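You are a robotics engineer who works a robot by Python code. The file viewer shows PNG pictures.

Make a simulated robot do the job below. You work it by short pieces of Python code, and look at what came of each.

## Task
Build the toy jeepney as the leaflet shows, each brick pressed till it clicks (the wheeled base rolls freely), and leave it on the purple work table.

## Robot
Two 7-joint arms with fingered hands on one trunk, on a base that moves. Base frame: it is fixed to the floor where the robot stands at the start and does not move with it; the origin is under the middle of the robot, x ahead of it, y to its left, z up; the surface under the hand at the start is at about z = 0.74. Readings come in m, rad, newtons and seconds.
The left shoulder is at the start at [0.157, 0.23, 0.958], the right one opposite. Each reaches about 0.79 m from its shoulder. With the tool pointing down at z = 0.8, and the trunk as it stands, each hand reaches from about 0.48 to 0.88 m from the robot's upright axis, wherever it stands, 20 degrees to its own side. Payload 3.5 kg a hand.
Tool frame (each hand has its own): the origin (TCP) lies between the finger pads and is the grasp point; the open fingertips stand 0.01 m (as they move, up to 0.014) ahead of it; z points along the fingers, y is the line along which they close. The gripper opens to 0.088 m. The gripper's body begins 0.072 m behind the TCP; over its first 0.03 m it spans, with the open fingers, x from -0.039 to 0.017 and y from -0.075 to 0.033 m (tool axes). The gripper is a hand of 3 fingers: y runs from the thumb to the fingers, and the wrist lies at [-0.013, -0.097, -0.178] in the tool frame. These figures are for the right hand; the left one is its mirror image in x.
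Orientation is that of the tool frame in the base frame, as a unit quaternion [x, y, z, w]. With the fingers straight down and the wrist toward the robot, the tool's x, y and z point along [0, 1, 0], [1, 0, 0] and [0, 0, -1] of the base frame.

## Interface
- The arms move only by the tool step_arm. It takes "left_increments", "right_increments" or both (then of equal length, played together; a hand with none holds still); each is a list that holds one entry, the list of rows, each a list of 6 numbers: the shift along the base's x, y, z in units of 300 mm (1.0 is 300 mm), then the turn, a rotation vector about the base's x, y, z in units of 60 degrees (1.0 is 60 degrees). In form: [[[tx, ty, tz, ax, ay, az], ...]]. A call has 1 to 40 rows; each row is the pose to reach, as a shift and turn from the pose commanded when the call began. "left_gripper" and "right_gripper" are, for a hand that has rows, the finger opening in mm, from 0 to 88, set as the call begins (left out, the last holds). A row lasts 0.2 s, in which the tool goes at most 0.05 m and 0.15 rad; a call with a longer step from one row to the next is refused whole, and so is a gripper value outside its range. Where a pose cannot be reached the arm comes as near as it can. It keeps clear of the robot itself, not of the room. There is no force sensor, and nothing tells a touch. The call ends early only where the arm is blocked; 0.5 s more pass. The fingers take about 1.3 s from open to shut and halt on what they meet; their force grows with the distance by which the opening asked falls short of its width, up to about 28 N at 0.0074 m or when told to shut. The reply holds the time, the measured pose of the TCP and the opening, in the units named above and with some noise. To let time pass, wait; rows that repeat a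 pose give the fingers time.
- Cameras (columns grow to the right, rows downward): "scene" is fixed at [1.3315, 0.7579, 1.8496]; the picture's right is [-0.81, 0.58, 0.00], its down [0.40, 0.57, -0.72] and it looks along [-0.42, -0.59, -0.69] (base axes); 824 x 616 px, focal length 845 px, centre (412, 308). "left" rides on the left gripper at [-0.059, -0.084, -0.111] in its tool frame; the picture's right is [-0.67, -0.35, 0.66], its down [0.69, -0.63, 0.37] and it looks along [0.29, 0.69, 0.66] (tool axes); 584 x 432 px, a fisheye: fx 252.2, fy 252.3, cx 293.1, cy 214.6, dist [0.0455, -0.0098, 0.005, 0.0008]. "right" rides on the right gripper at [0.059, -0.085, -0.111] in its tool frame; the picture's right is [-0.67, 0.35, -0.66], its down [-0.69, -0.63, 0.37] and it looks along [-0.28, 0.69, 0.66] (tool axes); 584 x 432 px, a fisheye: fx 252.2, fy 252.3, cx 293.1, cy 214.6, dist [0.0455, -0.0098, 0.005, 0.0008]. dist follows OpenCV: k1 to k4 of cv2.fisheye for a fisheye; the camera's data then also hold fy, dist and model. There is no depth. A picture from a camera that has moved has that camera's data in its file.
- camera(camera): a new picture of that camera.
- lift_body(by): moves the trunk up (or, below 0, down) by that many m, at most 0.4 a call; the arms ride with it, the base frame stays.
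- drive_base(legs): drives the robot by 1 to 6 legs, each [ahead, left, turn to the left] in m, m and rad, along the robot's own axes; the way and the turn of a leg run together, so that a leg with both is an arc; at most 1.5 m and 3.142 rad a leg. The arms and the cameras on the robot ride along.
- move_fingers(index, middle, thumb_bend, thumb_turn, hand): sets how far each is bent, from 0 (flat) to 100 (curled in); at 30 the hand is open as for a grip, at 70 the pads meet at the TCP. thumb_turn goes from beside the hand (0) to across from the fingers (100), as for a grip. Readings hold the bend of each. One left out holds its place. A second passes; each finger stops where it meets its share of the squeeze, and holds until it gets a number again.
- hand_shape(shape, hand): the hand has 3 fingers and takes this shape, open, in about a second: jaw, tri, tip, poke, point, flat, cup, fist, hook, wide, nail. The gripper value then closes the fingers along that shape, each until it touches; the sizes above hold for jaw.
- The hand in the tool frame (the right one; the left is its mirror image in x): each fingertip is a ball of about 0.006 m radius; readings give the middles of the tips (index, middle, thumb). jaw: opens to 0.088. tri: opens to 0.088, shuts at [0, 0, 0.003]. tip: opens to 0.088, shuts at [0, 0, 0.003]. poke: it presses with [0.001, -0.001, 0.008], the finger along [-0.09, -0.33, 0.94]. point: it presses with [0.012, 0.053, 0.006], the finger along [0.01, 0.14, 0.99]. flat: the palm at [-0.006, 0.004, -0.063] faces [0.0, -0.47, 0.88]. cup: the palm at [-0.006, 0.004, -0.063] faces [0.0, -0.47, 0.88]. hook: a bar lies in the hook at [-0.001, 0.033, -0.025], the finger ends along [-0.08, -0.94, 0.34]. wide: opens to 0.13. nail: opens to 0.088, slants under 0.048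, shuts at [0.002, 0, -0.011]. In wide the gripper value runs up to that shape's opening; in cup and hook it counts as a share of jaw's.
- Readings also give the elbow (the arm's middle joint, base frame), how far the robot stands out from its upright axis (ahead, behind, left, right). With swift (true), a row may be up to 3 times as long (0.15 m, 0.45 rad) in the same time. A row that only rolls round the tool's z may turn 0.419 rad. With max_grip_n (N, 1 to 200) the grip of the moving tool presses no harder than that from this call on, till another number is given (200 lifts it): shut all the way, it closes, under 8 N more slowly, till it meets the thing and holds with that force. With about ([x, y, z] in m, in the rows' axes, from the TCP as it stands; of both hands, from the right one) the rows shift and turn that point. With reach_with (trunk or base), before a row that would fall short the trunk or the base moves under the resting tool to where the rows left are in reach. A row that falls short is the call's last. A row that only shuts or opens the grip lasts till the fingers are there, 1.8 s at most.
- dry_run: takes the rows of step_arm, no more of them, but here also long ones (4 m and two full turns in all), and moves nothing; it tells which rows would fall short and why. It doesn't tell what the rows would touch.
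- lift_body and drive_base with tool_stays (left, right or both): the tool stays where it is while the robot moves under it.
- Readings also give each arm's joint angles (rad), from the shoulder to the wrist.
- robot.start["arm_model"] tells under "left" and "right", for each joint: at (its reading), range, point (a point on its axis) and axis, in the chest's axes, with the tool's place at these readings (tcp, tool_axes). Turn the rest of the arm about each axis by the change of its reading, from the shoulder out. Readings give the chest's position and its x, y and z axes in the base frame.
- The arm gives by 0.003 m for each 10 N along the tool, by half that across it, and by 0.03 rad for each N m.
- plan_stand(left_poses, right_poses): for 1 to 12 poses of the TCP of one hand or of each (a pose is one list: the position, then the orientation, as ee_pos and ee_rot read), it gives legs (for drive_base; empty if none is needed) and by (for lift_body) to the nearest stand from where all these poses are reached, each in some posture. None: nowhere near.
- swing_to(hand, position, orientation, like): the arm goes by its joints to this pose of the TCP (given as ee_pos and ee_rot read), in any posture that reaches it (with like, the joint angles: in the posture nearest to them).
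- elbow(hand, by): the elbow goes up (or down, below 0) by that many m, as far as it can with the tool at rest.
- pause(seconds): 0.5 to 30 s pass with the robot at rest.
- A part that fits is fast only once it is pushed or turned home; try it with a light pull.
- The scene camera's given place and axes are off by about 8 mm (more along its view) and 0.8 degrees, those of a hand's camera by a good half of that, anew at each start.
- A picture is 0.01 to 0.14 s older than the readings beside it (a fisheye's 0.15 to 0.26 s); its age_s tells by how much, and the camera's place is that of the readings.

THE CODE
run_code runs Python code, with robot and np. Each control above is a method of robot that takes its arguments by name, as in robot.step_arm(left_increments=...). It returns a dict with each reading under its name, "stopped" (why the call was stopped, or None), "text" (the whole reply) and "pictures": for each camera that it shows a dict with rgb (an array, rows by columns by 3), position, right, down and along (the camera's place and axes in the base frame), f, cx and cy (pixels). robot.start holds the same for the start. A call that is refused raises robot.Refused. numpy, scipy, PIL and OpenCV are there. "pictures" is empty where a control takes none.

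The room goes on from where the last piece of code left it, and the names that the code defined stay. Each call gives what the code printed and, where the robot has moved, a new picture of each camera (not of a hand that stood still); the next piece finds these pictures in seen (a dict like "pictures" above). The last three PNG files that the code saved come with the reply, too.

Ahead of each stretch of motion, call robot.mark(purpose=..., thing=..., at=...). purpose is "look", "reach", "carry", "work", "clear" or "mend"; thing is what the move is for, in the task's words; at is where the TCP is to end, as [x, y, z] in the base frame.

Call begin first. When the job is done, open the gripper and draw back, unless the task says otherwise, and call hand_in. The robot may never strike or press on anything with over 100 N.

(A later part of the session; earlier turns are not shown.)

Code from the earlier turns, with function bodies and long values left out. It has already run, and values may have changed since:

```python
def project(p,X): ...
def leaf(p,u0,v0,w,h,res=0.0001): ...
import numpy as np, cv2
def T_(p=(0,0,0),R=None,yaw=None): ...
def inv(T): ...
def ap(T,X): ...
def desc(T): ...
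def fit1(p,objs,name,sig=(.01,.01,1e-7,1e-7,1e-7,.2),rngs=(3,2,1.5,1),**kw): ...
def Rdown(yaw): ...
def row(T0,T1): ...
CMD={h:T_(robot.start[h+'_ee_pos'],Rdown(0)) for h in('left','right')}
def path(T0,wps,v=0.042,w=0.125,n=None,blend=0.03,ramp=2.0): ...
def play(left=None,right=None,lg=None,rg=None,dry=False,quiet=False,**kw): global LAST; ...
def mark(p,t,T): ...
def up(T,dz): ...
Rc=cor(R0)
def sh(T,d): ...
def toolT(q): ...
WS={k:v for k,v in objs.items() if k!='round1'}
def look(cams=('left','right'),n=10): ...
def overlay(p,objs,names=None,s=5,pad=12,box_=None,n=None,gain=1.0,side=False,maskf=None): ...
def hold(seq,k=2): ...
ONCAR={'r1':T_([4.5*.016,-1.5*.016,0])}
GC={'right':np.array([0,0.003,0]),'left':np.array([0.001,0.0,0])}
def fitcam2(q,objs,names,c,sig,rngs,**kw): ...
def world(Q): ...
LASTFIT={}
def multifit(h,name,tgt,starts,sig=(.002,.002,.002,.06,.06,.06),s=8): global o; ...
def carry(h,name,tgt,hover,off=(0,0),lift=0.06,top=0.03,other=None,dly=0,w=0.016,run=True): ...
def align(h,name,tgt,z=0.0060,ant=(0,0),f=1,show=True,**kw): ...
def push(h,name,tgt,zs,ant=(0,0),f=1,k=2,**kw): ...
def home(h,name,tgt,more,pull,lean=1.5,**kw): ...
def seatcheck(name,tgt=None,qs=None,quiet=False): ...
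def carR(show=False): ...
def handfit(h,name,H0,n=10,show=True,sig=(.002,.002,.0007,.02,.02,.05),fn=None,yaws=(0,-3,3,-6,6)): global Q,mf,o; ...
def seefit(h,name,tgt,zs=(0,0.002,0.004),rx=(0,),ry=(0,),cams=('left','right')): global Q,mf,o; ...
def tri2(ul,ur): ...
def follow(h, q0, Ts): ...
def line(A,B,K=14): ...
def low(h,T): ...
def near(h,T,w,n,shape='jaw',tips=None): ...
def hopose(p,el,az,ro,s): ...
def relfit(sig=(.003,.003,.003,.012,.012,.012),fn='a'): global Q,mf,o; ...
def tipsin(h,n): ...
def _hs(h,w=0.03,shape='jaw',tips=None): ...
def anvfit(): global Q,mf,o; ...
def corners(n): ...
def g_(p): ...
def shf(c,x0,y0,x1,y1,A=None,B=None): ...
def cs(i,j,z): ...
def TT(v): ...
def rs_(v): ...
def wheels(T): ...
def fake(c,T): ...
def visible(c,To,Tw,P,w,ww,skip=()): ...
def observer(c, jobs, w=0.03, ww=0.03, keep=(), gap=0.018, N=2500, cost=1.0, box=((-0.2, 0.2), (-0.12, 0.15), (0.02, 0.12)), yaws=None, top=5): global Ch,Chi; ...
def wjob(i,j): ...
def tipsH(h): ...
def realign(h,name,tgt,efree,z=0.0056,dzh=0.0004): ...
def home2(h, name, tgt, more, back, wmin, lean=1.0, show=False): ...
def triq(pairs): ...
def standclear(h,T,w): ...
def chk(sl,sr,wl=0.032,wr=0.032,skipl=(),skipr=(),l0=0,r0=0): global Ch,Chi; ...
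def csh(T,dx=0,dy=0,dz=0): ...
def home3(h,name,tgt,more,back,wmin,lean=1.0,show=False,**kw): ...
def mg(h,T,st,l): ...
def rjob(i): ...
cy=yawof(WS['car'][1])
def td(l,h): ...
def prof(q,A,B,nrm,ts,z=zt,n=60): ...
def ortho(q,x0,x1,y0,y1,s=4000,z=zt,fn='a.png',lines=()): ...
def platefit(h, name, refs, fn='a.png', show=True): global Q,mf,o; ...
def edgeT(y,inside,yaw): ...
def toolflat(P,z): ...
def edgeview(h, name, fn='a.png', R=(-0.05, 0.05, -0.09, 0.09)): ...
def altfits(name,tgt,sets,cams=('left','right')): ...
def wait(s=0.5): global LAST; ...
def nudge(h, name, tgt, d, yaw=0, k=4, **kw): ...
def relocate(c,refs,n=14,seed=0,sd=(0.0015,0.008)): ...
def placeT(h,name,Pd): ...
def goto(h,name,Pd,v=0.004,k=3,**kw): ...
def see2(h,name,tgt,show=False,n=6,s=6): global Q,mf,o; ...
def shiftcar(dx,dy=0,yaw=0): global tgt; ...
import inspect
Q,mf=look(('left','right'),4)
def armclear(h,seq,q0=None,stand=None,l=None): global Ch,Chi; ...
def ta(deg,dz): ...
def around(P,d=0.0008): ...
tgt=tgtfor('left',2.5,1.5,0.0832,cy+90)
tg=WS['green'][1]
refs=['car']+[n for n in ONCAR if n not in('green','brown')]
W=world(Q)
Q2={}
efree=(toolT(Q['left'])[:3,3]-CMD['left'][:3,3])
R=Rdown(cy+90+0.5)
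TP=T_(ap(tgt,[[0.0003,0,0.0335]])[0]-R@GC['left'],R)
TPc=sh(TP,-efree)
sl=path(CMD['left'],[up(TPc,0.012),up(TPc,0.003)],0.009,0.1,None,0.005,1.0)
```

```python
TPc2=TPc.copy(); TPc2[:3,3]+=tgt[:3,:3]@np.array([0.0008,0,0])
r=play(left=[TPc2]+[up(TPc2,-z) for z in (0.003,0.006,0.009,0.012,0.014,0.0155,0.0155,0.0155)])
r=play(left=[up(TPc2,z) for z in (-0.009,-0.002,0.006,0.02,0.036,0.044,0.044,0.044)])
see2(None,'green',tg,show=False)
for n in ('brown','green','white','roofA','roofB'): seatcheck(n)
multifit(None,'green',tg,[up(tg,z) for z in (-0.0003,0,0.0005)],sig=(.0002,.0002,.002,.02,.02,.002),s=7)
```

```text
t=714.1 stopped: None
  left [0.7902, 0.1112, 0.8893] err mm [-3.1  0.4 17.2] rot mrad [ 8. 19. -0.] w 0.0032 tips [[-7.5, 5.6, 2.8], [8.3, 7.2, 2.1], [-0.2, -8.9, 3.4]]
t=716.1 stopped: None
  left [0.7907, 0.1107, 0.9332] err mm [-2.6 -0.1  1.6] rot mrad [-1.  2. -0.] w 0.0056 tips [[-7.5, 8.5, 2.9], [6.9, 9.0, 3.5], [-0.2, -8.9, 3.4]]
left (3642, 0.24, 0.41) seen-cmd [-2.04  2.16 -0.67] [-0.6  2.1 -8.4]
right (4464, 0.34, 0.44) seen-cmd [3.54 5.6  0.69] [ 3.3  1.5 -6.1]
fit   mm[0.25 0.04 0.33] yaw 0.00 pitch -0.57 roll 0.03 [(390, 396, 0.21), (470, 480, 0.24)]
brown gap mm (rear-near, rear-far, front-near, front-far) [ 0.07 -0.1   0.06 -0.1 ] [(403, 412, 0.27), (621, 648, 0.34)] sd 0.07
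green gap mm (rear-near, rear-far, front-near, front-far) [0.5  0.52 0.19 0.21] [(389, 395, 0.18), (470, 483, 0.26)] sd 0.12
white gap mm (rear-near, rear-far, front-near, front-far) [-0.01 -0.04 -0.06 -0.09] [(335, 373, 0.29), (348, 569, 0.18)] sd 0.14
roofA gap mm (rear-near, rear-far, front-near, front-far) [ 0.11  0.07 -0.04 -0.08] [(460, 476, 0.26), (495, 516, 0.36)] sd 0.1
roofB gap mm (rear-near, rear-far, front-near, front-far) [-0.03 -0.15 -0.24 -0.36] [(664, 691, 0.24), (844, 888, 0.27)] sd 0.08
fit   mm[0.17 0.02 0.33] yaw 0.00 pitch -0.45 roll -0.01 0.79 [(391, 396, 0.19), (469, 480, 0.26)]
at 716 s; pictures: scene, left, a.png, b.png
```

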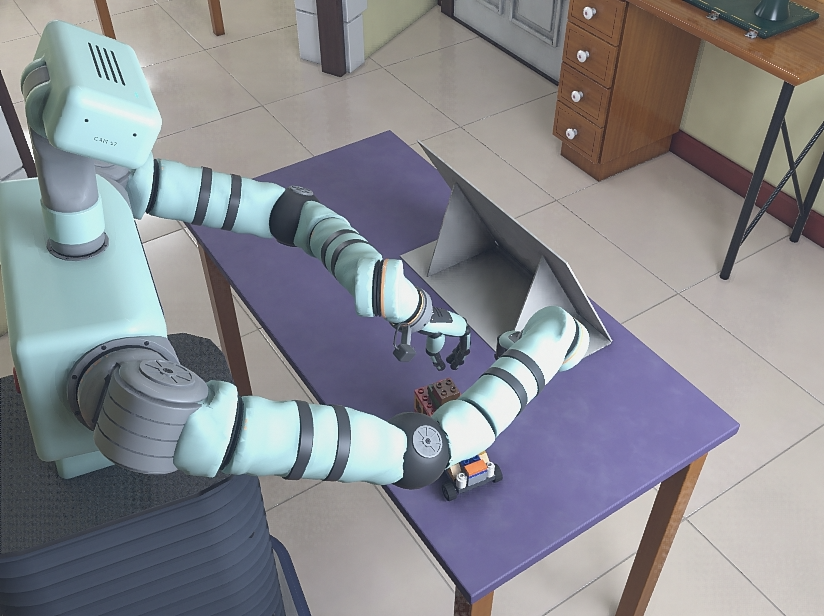

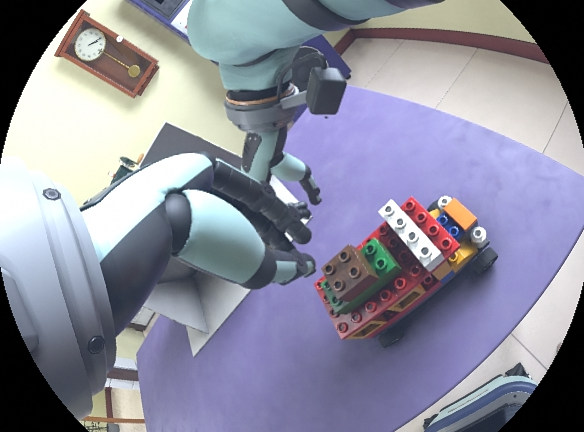

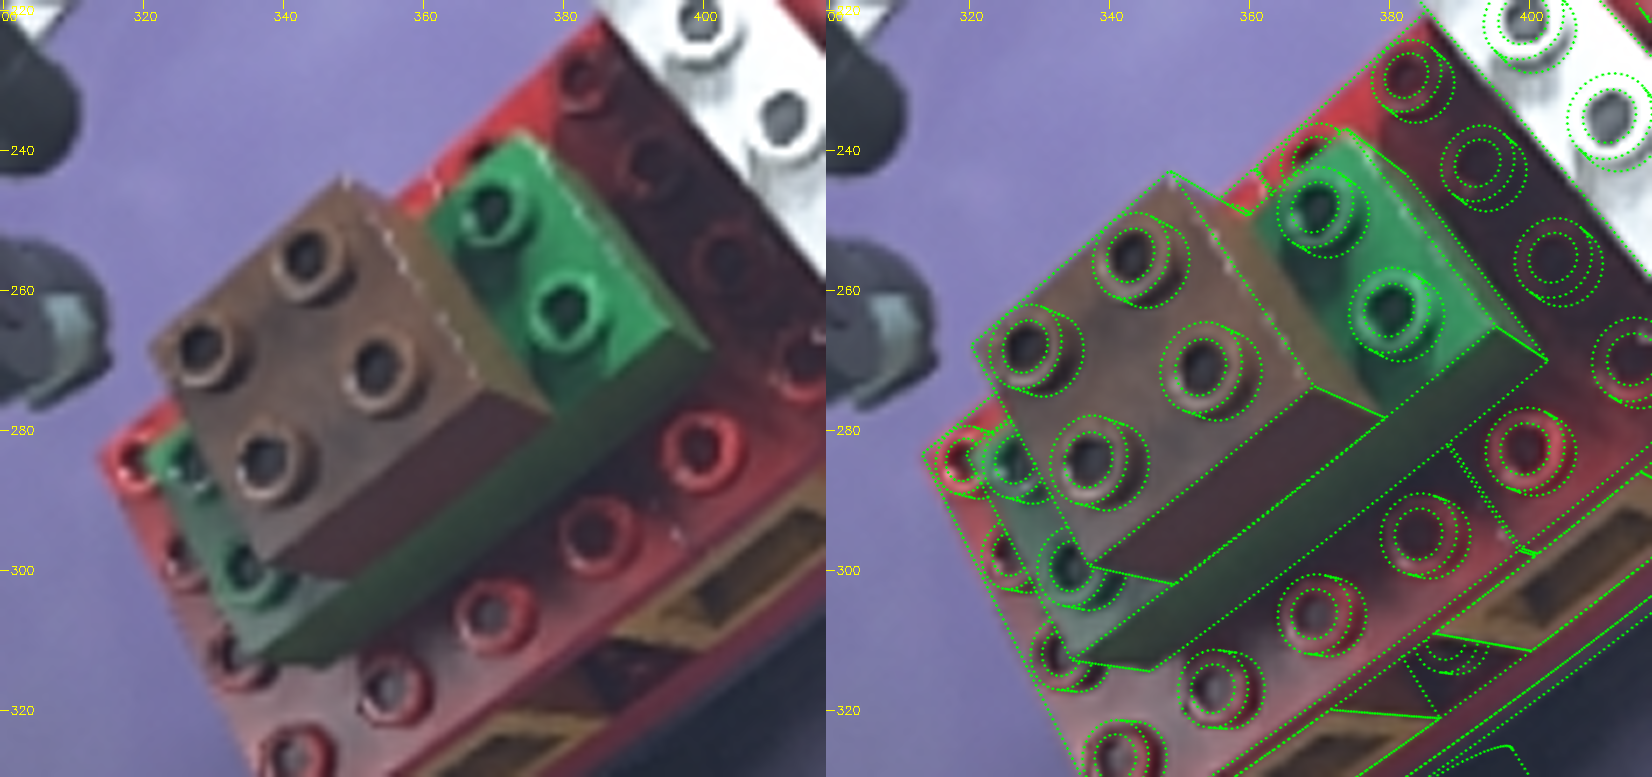

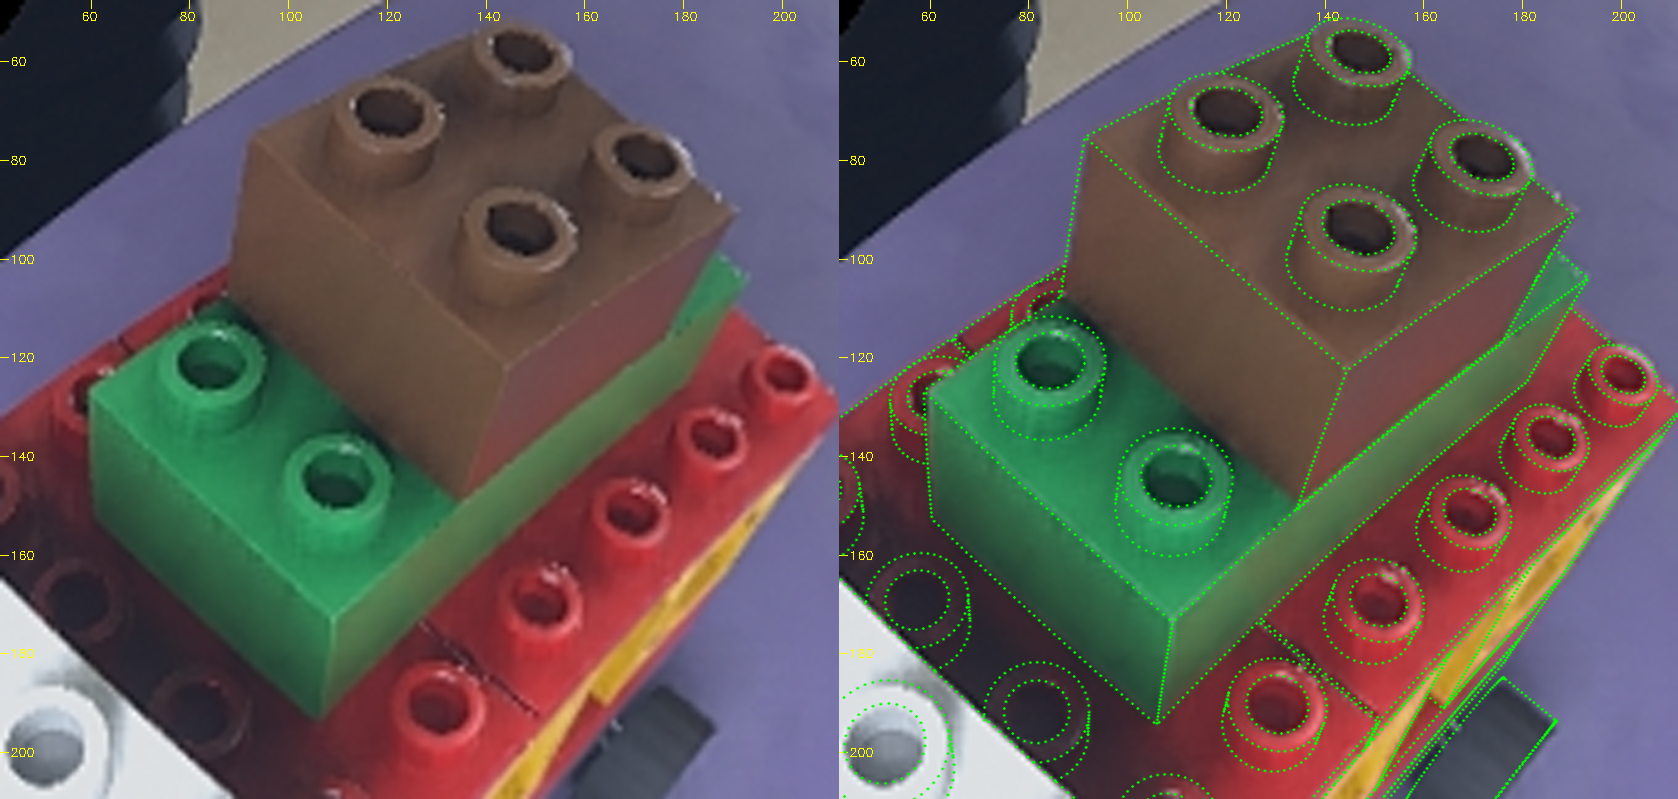

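```python
import os,glob
print([(f,os.path.getsize(f)//1000) for f in sorted(glob.glob('*'))])
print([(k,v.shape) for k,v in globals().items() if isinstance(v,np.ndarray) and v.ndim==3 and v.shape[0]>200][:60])
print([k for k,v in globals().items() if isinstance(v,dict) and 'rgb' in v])
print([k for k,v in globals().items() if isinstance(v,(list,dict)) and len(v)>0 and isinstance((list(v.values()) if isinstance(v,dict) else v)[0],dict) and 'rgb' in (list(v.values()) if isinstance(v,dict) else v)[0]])
```

```text
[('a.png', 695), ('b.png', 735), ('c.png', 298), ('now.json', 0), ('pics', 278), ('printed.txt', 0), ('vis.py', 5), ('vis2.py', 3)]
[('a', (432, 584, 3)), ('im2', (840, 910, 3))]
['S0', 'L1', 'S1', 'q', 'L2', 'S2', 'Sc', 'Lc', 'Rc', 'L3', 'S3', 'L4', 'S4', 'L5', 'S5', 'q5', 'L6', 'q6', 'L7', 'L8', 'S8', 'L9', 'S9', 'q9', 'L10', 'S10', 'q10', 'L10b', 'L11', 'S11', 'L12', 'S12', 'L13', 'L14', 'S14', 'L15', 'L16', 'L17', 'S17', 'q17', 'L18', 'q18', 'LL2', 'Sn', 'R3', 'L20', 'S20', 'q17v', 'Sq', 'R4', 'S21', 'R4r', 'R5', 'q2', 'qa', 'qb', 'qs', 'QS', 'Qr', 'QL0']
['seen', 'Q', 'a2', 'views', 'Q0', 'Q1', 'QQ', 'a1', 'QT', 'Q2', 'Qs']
at 716 s; pictures: none, as the robot has not moved
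```

```python
from PIL import Image, ImageDraw
names=['L1','L2','Lc','Rc','L3','L4','L5','L6','L7','L8','L9','L10','L11','L12','L13','L14','L15','L16','L17','L18','LL2','R3','L20','R4']
sheet=Image.new('RGB',(6*292,4*216))
for k,n in enumerate(names):
    im=Image.fromarray(np.clip(globals()[n]['rgb'],0,255).astype(np.uint8)).resize((292,216)); ImageDraw.Draw(im).text((4,4),n,fill=(255,255,0)); sheet.paste(im,(292*(k%6),216*(k//6)))
sheet.save('a.png')
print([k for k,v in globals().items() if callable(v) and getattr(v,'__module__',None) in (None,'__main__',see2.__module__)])
```

```text
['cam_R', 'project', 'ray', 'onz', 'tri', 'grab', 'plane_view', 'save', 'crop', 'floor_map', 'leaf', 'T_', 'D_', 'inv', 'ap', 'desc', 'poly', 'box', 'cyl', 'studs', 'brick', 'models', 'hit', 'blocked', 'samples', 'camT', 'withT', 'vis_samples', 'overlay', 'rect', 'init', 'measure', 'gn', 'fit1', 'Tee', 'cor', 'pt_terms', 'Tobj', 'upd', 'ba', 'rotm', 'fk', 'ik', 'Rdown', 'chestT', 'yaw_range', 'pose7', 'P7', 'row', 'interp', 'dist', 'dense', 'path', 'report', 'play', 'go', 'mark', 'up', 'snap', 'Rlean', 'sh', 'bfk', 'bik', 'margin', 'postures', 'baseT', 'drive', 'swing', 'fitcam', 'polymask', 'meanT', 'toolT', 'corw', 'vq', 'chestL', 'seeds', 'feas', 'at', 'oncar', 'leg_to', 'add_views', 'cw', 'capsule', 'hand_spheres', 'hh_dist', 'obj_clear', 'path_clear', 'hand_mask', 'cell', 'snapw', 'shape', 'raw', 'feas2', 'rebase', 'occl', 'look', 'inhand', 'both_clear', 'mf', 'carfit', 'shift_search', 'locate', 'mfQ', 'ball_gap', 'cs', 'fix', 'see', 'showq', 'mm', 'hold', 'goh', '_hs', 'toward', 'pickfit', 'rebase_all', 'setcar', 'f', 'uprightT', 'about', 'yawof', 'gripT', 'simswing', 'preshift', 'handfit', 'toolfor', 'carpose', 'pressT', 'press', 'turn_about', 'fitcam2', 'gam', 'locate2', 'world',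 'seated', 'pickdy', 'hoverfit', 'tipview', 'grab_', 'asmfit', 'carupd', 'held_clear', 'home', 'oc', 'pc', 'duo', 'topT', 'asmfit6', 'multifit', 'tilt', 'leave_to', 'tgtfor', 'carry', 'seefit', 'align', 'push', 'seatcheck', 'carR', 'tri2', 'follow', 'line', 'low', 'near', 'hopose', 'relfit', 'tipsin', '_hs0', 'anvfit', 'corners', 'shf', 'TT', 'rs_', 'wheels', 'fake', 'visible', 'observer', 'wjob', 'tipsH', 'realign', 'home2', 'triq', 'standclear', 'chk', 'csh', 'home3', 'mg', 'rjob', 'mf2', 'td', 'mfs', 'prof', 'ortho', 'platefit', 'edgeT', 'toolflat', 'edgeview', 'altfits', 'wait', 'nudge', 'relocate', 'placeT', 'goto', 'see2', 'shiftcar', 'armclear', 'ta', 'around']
at 716 s; pictures: a.png
```

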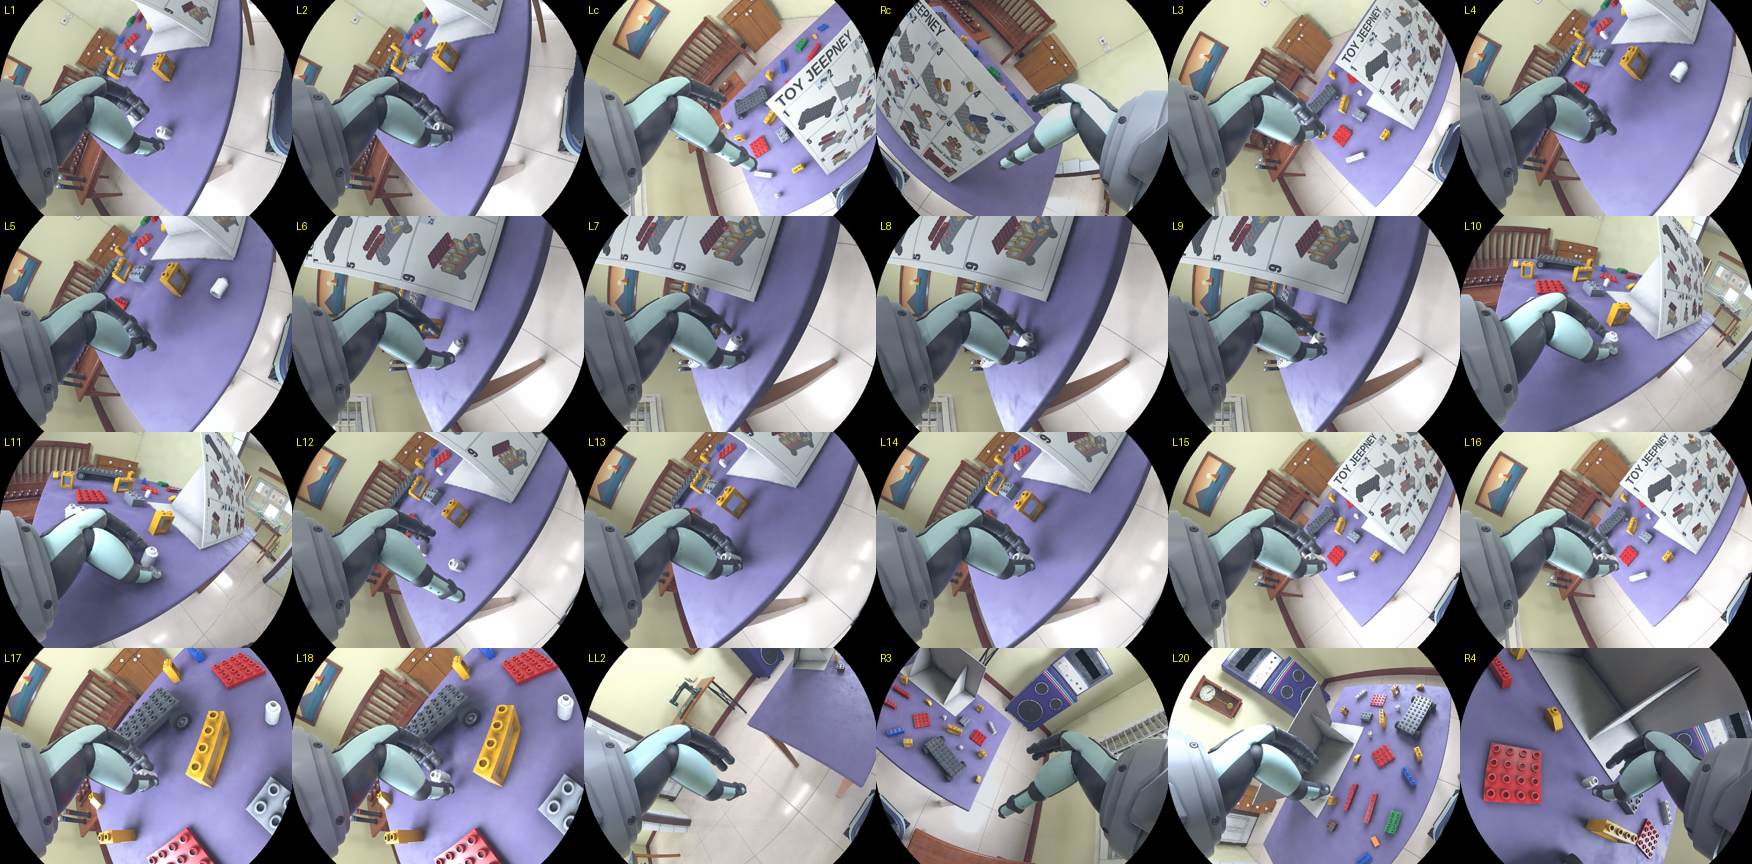

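```python
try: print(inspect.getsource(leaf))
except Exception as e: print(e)
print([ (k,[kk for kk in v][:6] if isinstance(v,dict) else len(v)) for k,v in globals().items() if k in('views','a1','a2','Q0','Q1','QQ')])
im=Image.fromarray(np.clip(Rc['rgb'],0,255).astype(np.uint8)); im.crop((0,100,330,400)).resize((1320,1200),Image.BICUBIC).rotate(35,Image.BICUBIC).save('a.png')
```

```text
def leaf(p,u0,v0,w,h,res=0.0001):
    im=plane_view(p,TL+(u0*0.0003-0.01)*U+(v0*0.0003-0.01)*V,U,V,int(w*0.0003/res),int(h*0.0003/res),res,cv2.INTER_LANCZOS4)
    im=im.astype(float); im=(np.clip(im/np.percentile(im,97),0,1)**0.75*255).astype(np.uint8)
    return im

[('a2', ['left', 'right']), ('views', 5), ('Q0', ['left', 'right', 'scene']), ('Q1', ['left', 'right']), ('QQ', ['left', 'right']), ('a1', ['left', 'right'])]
at 716 s; pictures: a.png
```

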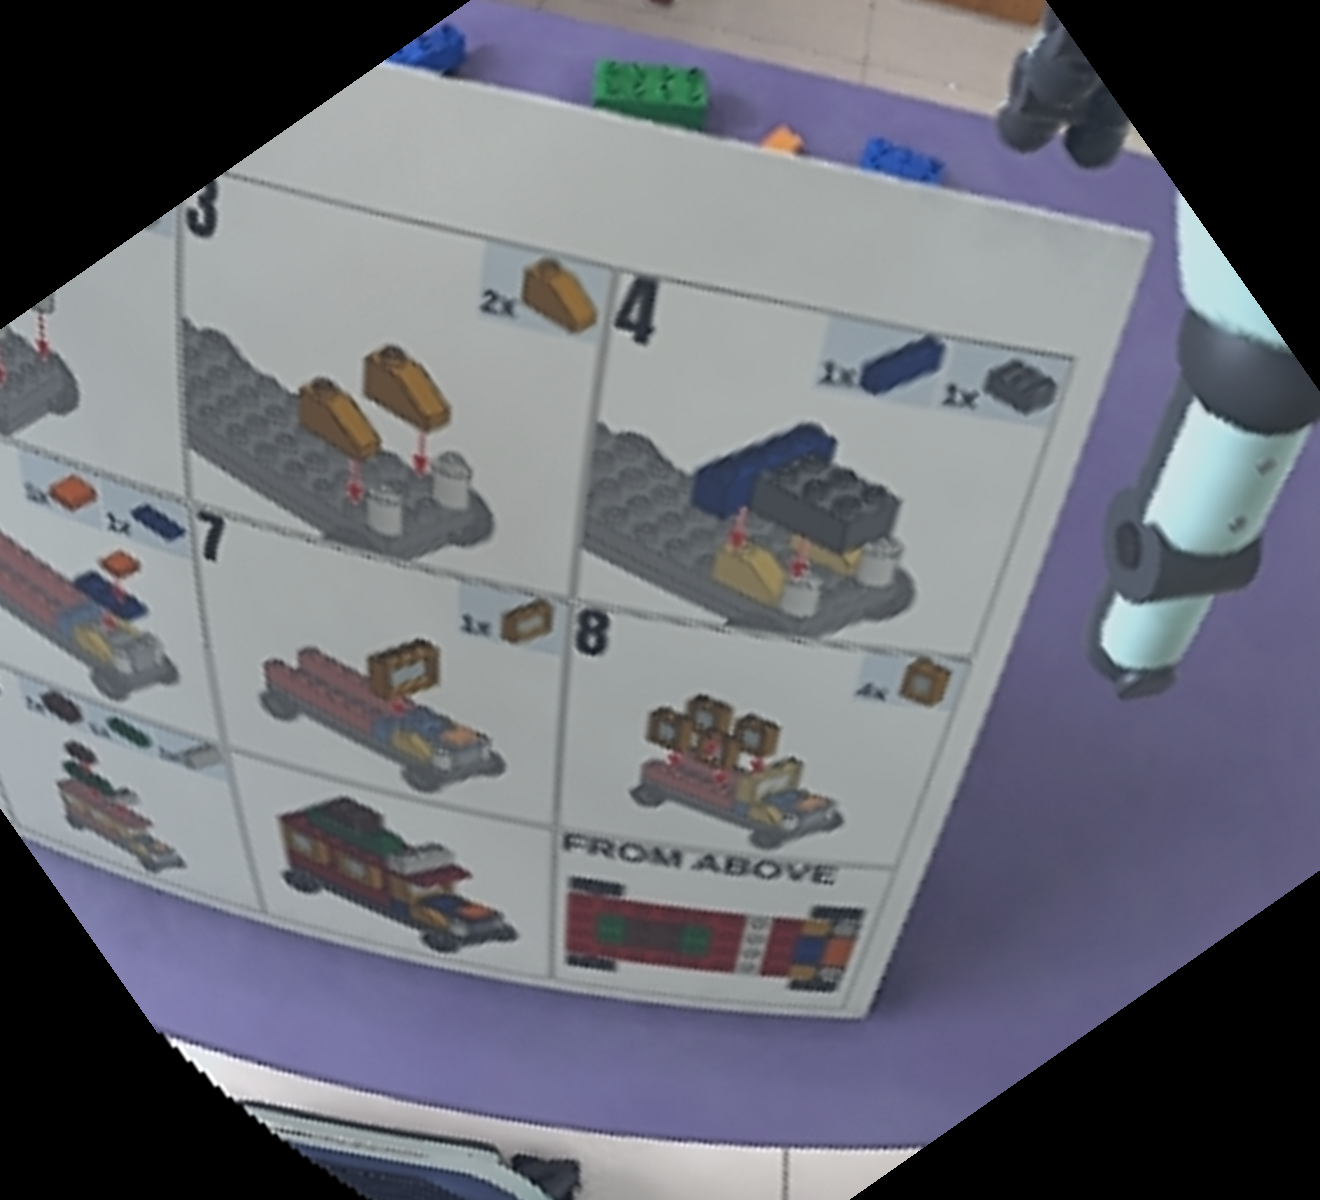

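```python
EL=T_([0.80,-0.14,0.98],Rdown(168)); ER=T_([0.76,0.33,0.98],Rdown(215))
sr=path(CMD['right'],[T_([0.675,0.19,0.95],Rdown(245)),ER],0.035,0.1,None,0.05,2)
sl=path(CMD['left'],[sh(CMD['left'],[0,-0.05,0.025]),EL],0.035,0.1,len(sr),0.03,2)
sl,sr=chk(sl,sr,0.08,0.08)
armclear('right',sr); armclear('left',sl)
r=play(left=sl,right=sr,dry=True)
```

```text
rows 11 hand gap 48 at 0
left obj ((55, 'brown'), 0) stand 180 ik err [0.] margin 0.12 [ 1.   0.8 -0.7  2.4  1.7 -2.5  2.3] elbow z 1.04
right obj ((74, 'white'), 0) stand 95 ik err [0.] margin 0.76 [ 1.   1.2 -0.6  1.5  2.1 -1.4 -0.1] elbow z 1.04
right forearm axis to car [147. 166. 193. 220. 244. 263. 279. 295. 312. 324. 328.] elbow end [1.114 0.421 1.111]
left forearm axis to car [231. 242. 257. 271. 284. 298. 313. 330. 349. 364. 369.] elbow end [ 0.862 -0.435  1.045]
every row is in reach
left fingertips at the last pose, as now bent (base frame): [[0.792, -0.13, 0.978], [0.788, -0.145, 0.979], [0.807, -0.142, 0.978]]
right fingertips at the last pose, as now bent (base frame): [[0.758, 0.318, 0.977], [0.749, 0.33, 0.977], [0.769, 0.334, 0.979]]
at 716 s; pictures: scene
```

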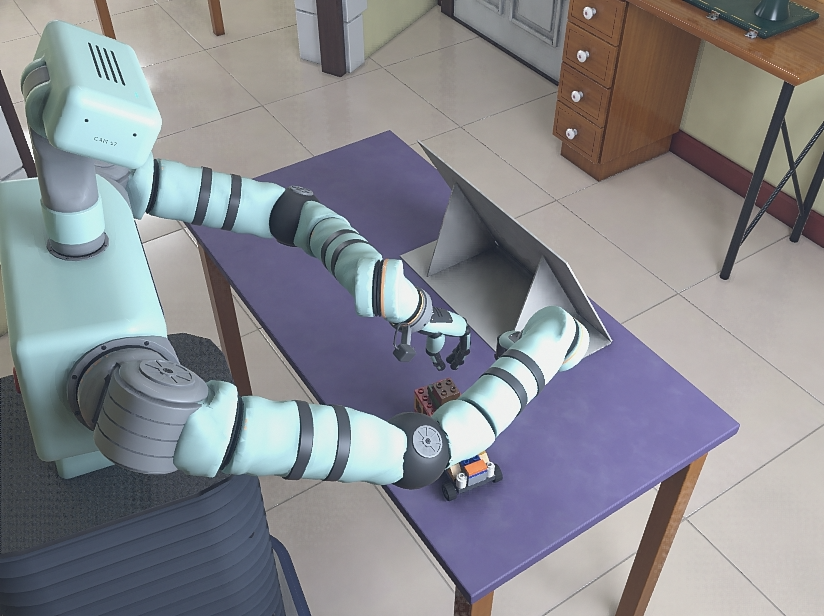

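```python
EL=T_([0.765,-0.13,0.96],Rdown(158)); ER=T_([0.79,0.40,0.96],Rdown(215))
sr=path(CMD['right'],[T_([0.675,0.19,0.94],Rdown(245)),ER],0.04,0.1,None,0.05,2)
sl=path(CMD['left'],[sh(CMD['left'],[0,-0.05,0.02]),EL],0.035,0.1,len(sr),0.03,2)
sl,sr=chk(sl,sr,0.08,0.08)
d=robot.dry_run(**{h+'_increments':[[[float(x) for x in row(CMD[h],T)] for T in s]] for h,s in (('left',sl),('right',sr))})
print(d['text'].split('\n')[0])
if d['text'].startswith('every row'):
    mark('clear','the finished jeepney',EL)
    r=play(left=hold(sl,1),right=hold(sr,1),lg=80,rg=80)
    Q,mf=look(('left','right','scene'),6)
    ims=[]
    for c,hw in (('scene',70),('left',70),('right',90)):
        uv=project(Q[c],ap(WS['car'][1],[[0,0,0.035]]))[0]; im=Image.fromarray(np.clip(Q[c]['rgb'],0,255).astype(np.uint8)).crop((int(uv[0]-hw),int(uv[1]-hw),int(uv[0]+hw),int(uv[1]+hw))).resize((600,600),Image.BICUBIC); ims.append(np.array(im))
    Image.fromarray(np.hstack(ims)).save('a.png')
```

```text
rows 11 hand gap 48 at 0
left obj ((55, 'brown'), 0) stand 161 ik err [0.] margin 0.26 [ 0.9  0.8 -0.6  2.3  1.4 -2.1  1.7] elbow z 1.02
right obj ((74, 'white'), 0) stand 101 ik err [0.] margin 0.69 [ 0.8  1.3 -0.5  1.4  2.2 -1.4 -0.3] elbow z 1.04
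every row is in reach
t=719.7 stopped: None
  left [0.7617, -0.1287, 0.9606] err mm [-3.3  1.3  0.6] rot mrad [ 2.  4. -3.] w 0.0774 tips [[-7.4, 45.7, 2.6], [6.5, 45.0, 3.4], [0.4, -47.7, 2.4]]
  right [0.791, 0.398, 0.96] err mm [ 1. -2.  0.] rot mrad [1. 2. 1.] w 0.0803 tips [[6.9, 46.5, 3.7], [-7.4, 46.0, 3.0], [0.0, -46.9, 2.0]]
at 720 s; pictures: scene, right, left, a.png
```

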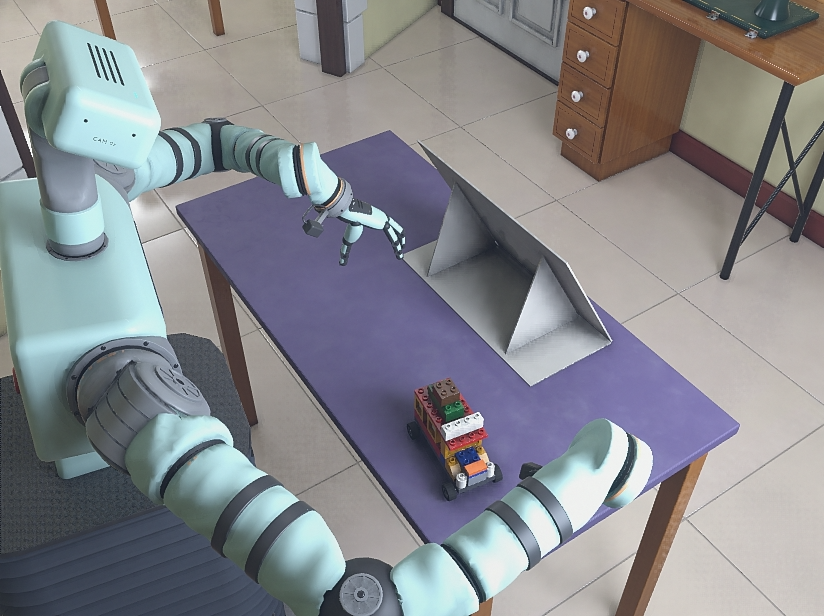

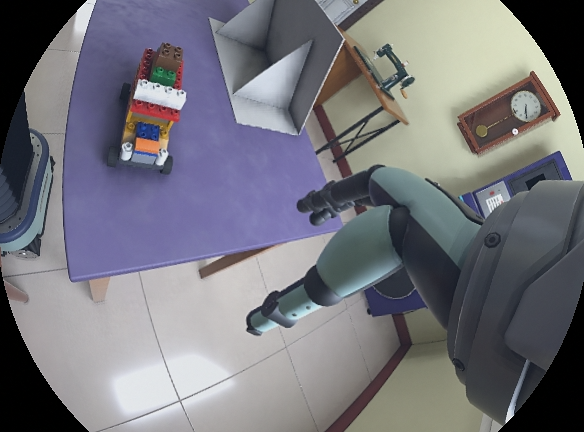

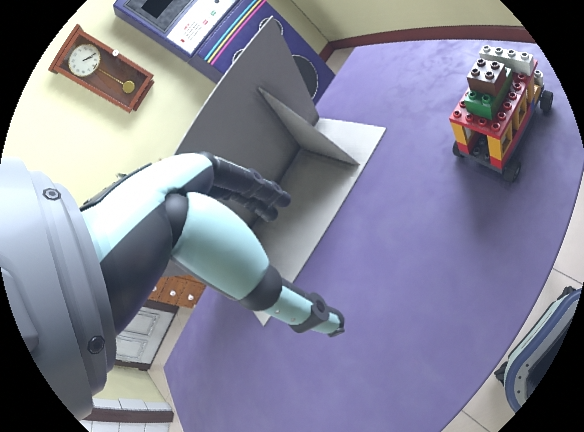

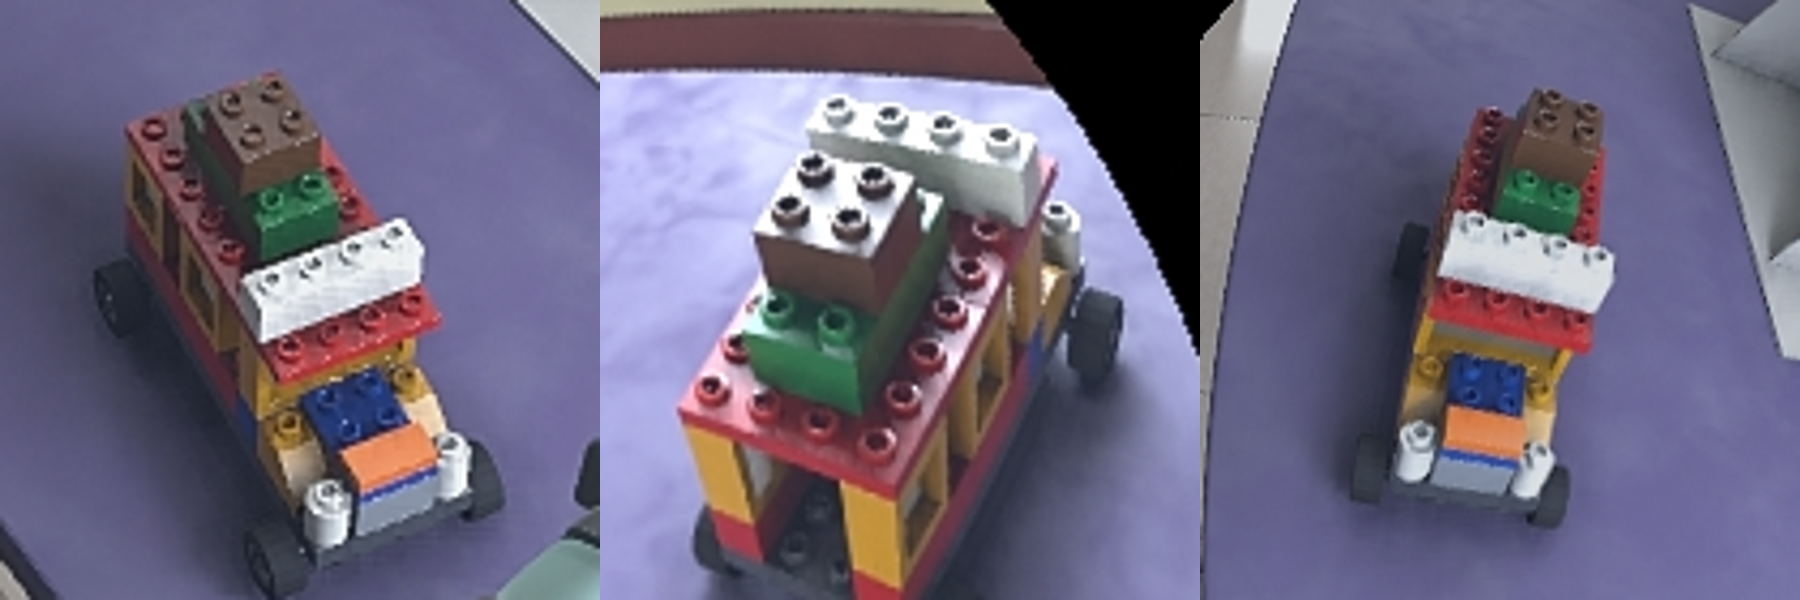

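```python
LASTFIT.clear()
see2(None,'brown',tgt,show=False)
for n in ONCAR:
    try:
        oo=world(Q); b,st=fit1(list(Q.values()),oo,n,sig=(.0001,.0001,.001,1e-6,1e-6,1e-6),rngs=(1.5,1,1,1),maskf=mf); print(n,'dz %.2f sd %.2f'%((oo[n][1][2,3]-WS[n][1][2,3])*1000,b['sd'][2]*1000),st)
    except Exception as e: print(n,'not seen')
for c,fn in (('left','a.png'),('right','b.png')):
    uv=project(Q[c],ap(WS['car'][1],[[x,y,z] for x in(-.08,.08) for y in(-.045,.045) for z in(-.03,.1)])); bx=np.r_[np.maximum(uv.min(0),0),np.minimum(uv.max(0),[583,431])]
    overlay(Q[c],world(Q),['car']+list(ONCAR),s=5,box_=bx,n=fn,maskf=mf,side=True)
```

```text
left (2275, 0.2, 0.38) seen-cmd [-5.36  2.9  -0.63] [ -0.1   3.5 -11.4]
right (2457, 0.33, 0.36) seen-cmd [ 6.13  3.37 -1.17] [ 1.  -0.6 -9. ]
fit   mm[-0.08 -0.09 -0.11] yaw 0.01 pitch -0.23 roll 0.01 [(264, 270, 0.19), (205, 205, 0.28)]
r1 dz 0.08 sd 0.36 [(37, 37, 0.19), (79, 79, 0.21)]
round2 dz -0.03 sd 0.56 [(55, 63, 0.24)]
slope2 dz -0.01 sd 0.40 [(42, 42, 0.21), (90, 92, 0.3)]
slope1 dz -0.07 sd 0.54 [(50, 52, 0.3)]
grey dz 0.18 sd 0.49 [(70, 71, 0.27)]
blue dz 0.06 sd 0.54 [(29, 29, 0.27), (38, 39, 0.44)]
red1 dz -0.01 sd 0.53 [(55, 55, 0.14)]
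red2 dz -0.12 sd 0.43 [(140, 140, 0.09), (88, 88, 0.52)]
bplate dz -0.28 sd 0.32 [(211, 218, 0.31)]
tile dz -0.21 sd 0.36 [(75, 75, 0.16)]
scr dz 0.05 sd 0.59 [(47, 47, 0.24), (62, 63, 0.33)]
winA dz 0.12 sd 0.53 [(62, 62, 0.14)]
winB dz 0.17 sd 0.46 [(101, 101, 0.1), (50, 50, 0.36)]
winC dz 0.00 sd 1.00 []
winD dz 0.18 sd 0.60 [(65, 66, 0.21), (54, 55, 0.32)]
roofA dz -0.02 sd 0.15 [(458, 462, 0.21), (257, 263, 0.28)]
roofB dz -0.05 sd 0.19 [(129, 132, 0.22), (307, 317, 0.33)]
white dz 0.11 sd 0.14 [(209, 210, 0.2), (222, 248, 0.22)]
green dz -0.11 sd 0.18 [(213, 213, 0.18), (147, 148, 0.21)]
brown dz 0.01 sd 0.14 [(263, 270, 0.2), (211, 212, 0.29)]
at 720 s; pictures: a.png, b.png
```

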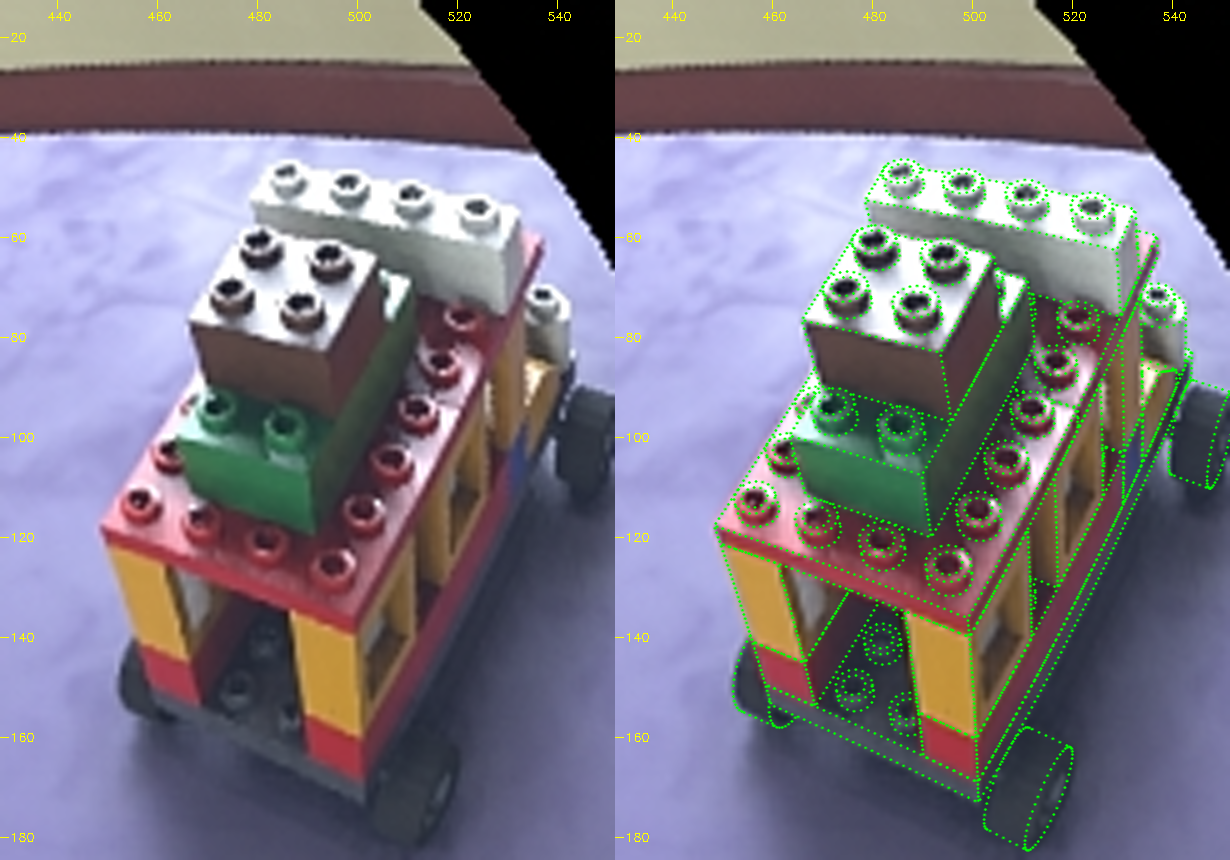

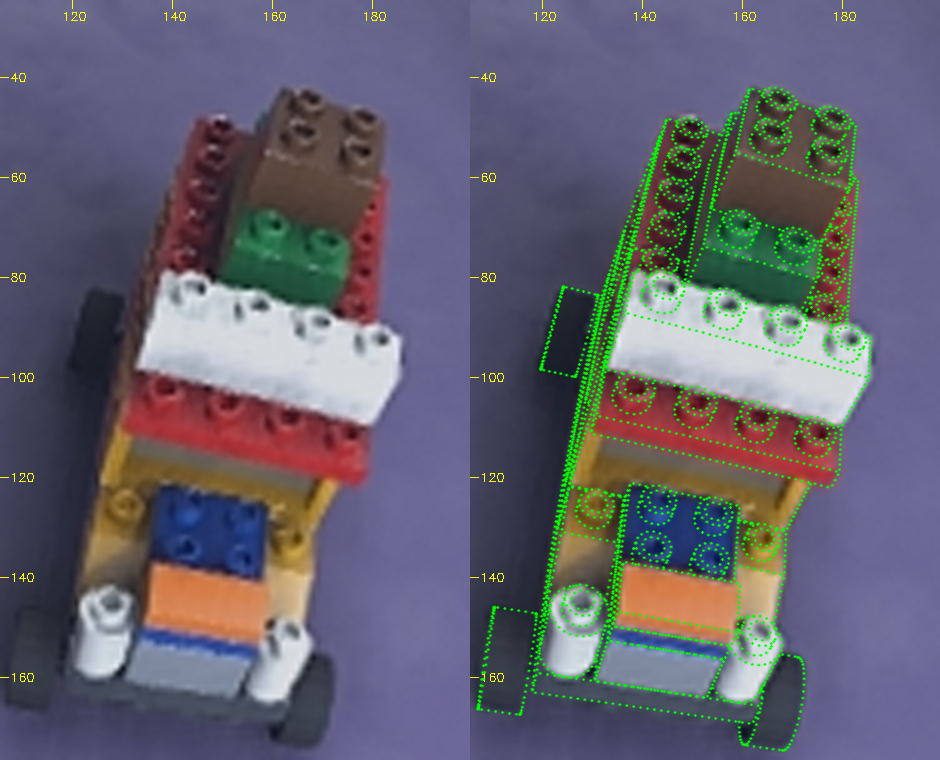

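Request:
hand_in()

```text
Handed in.
```

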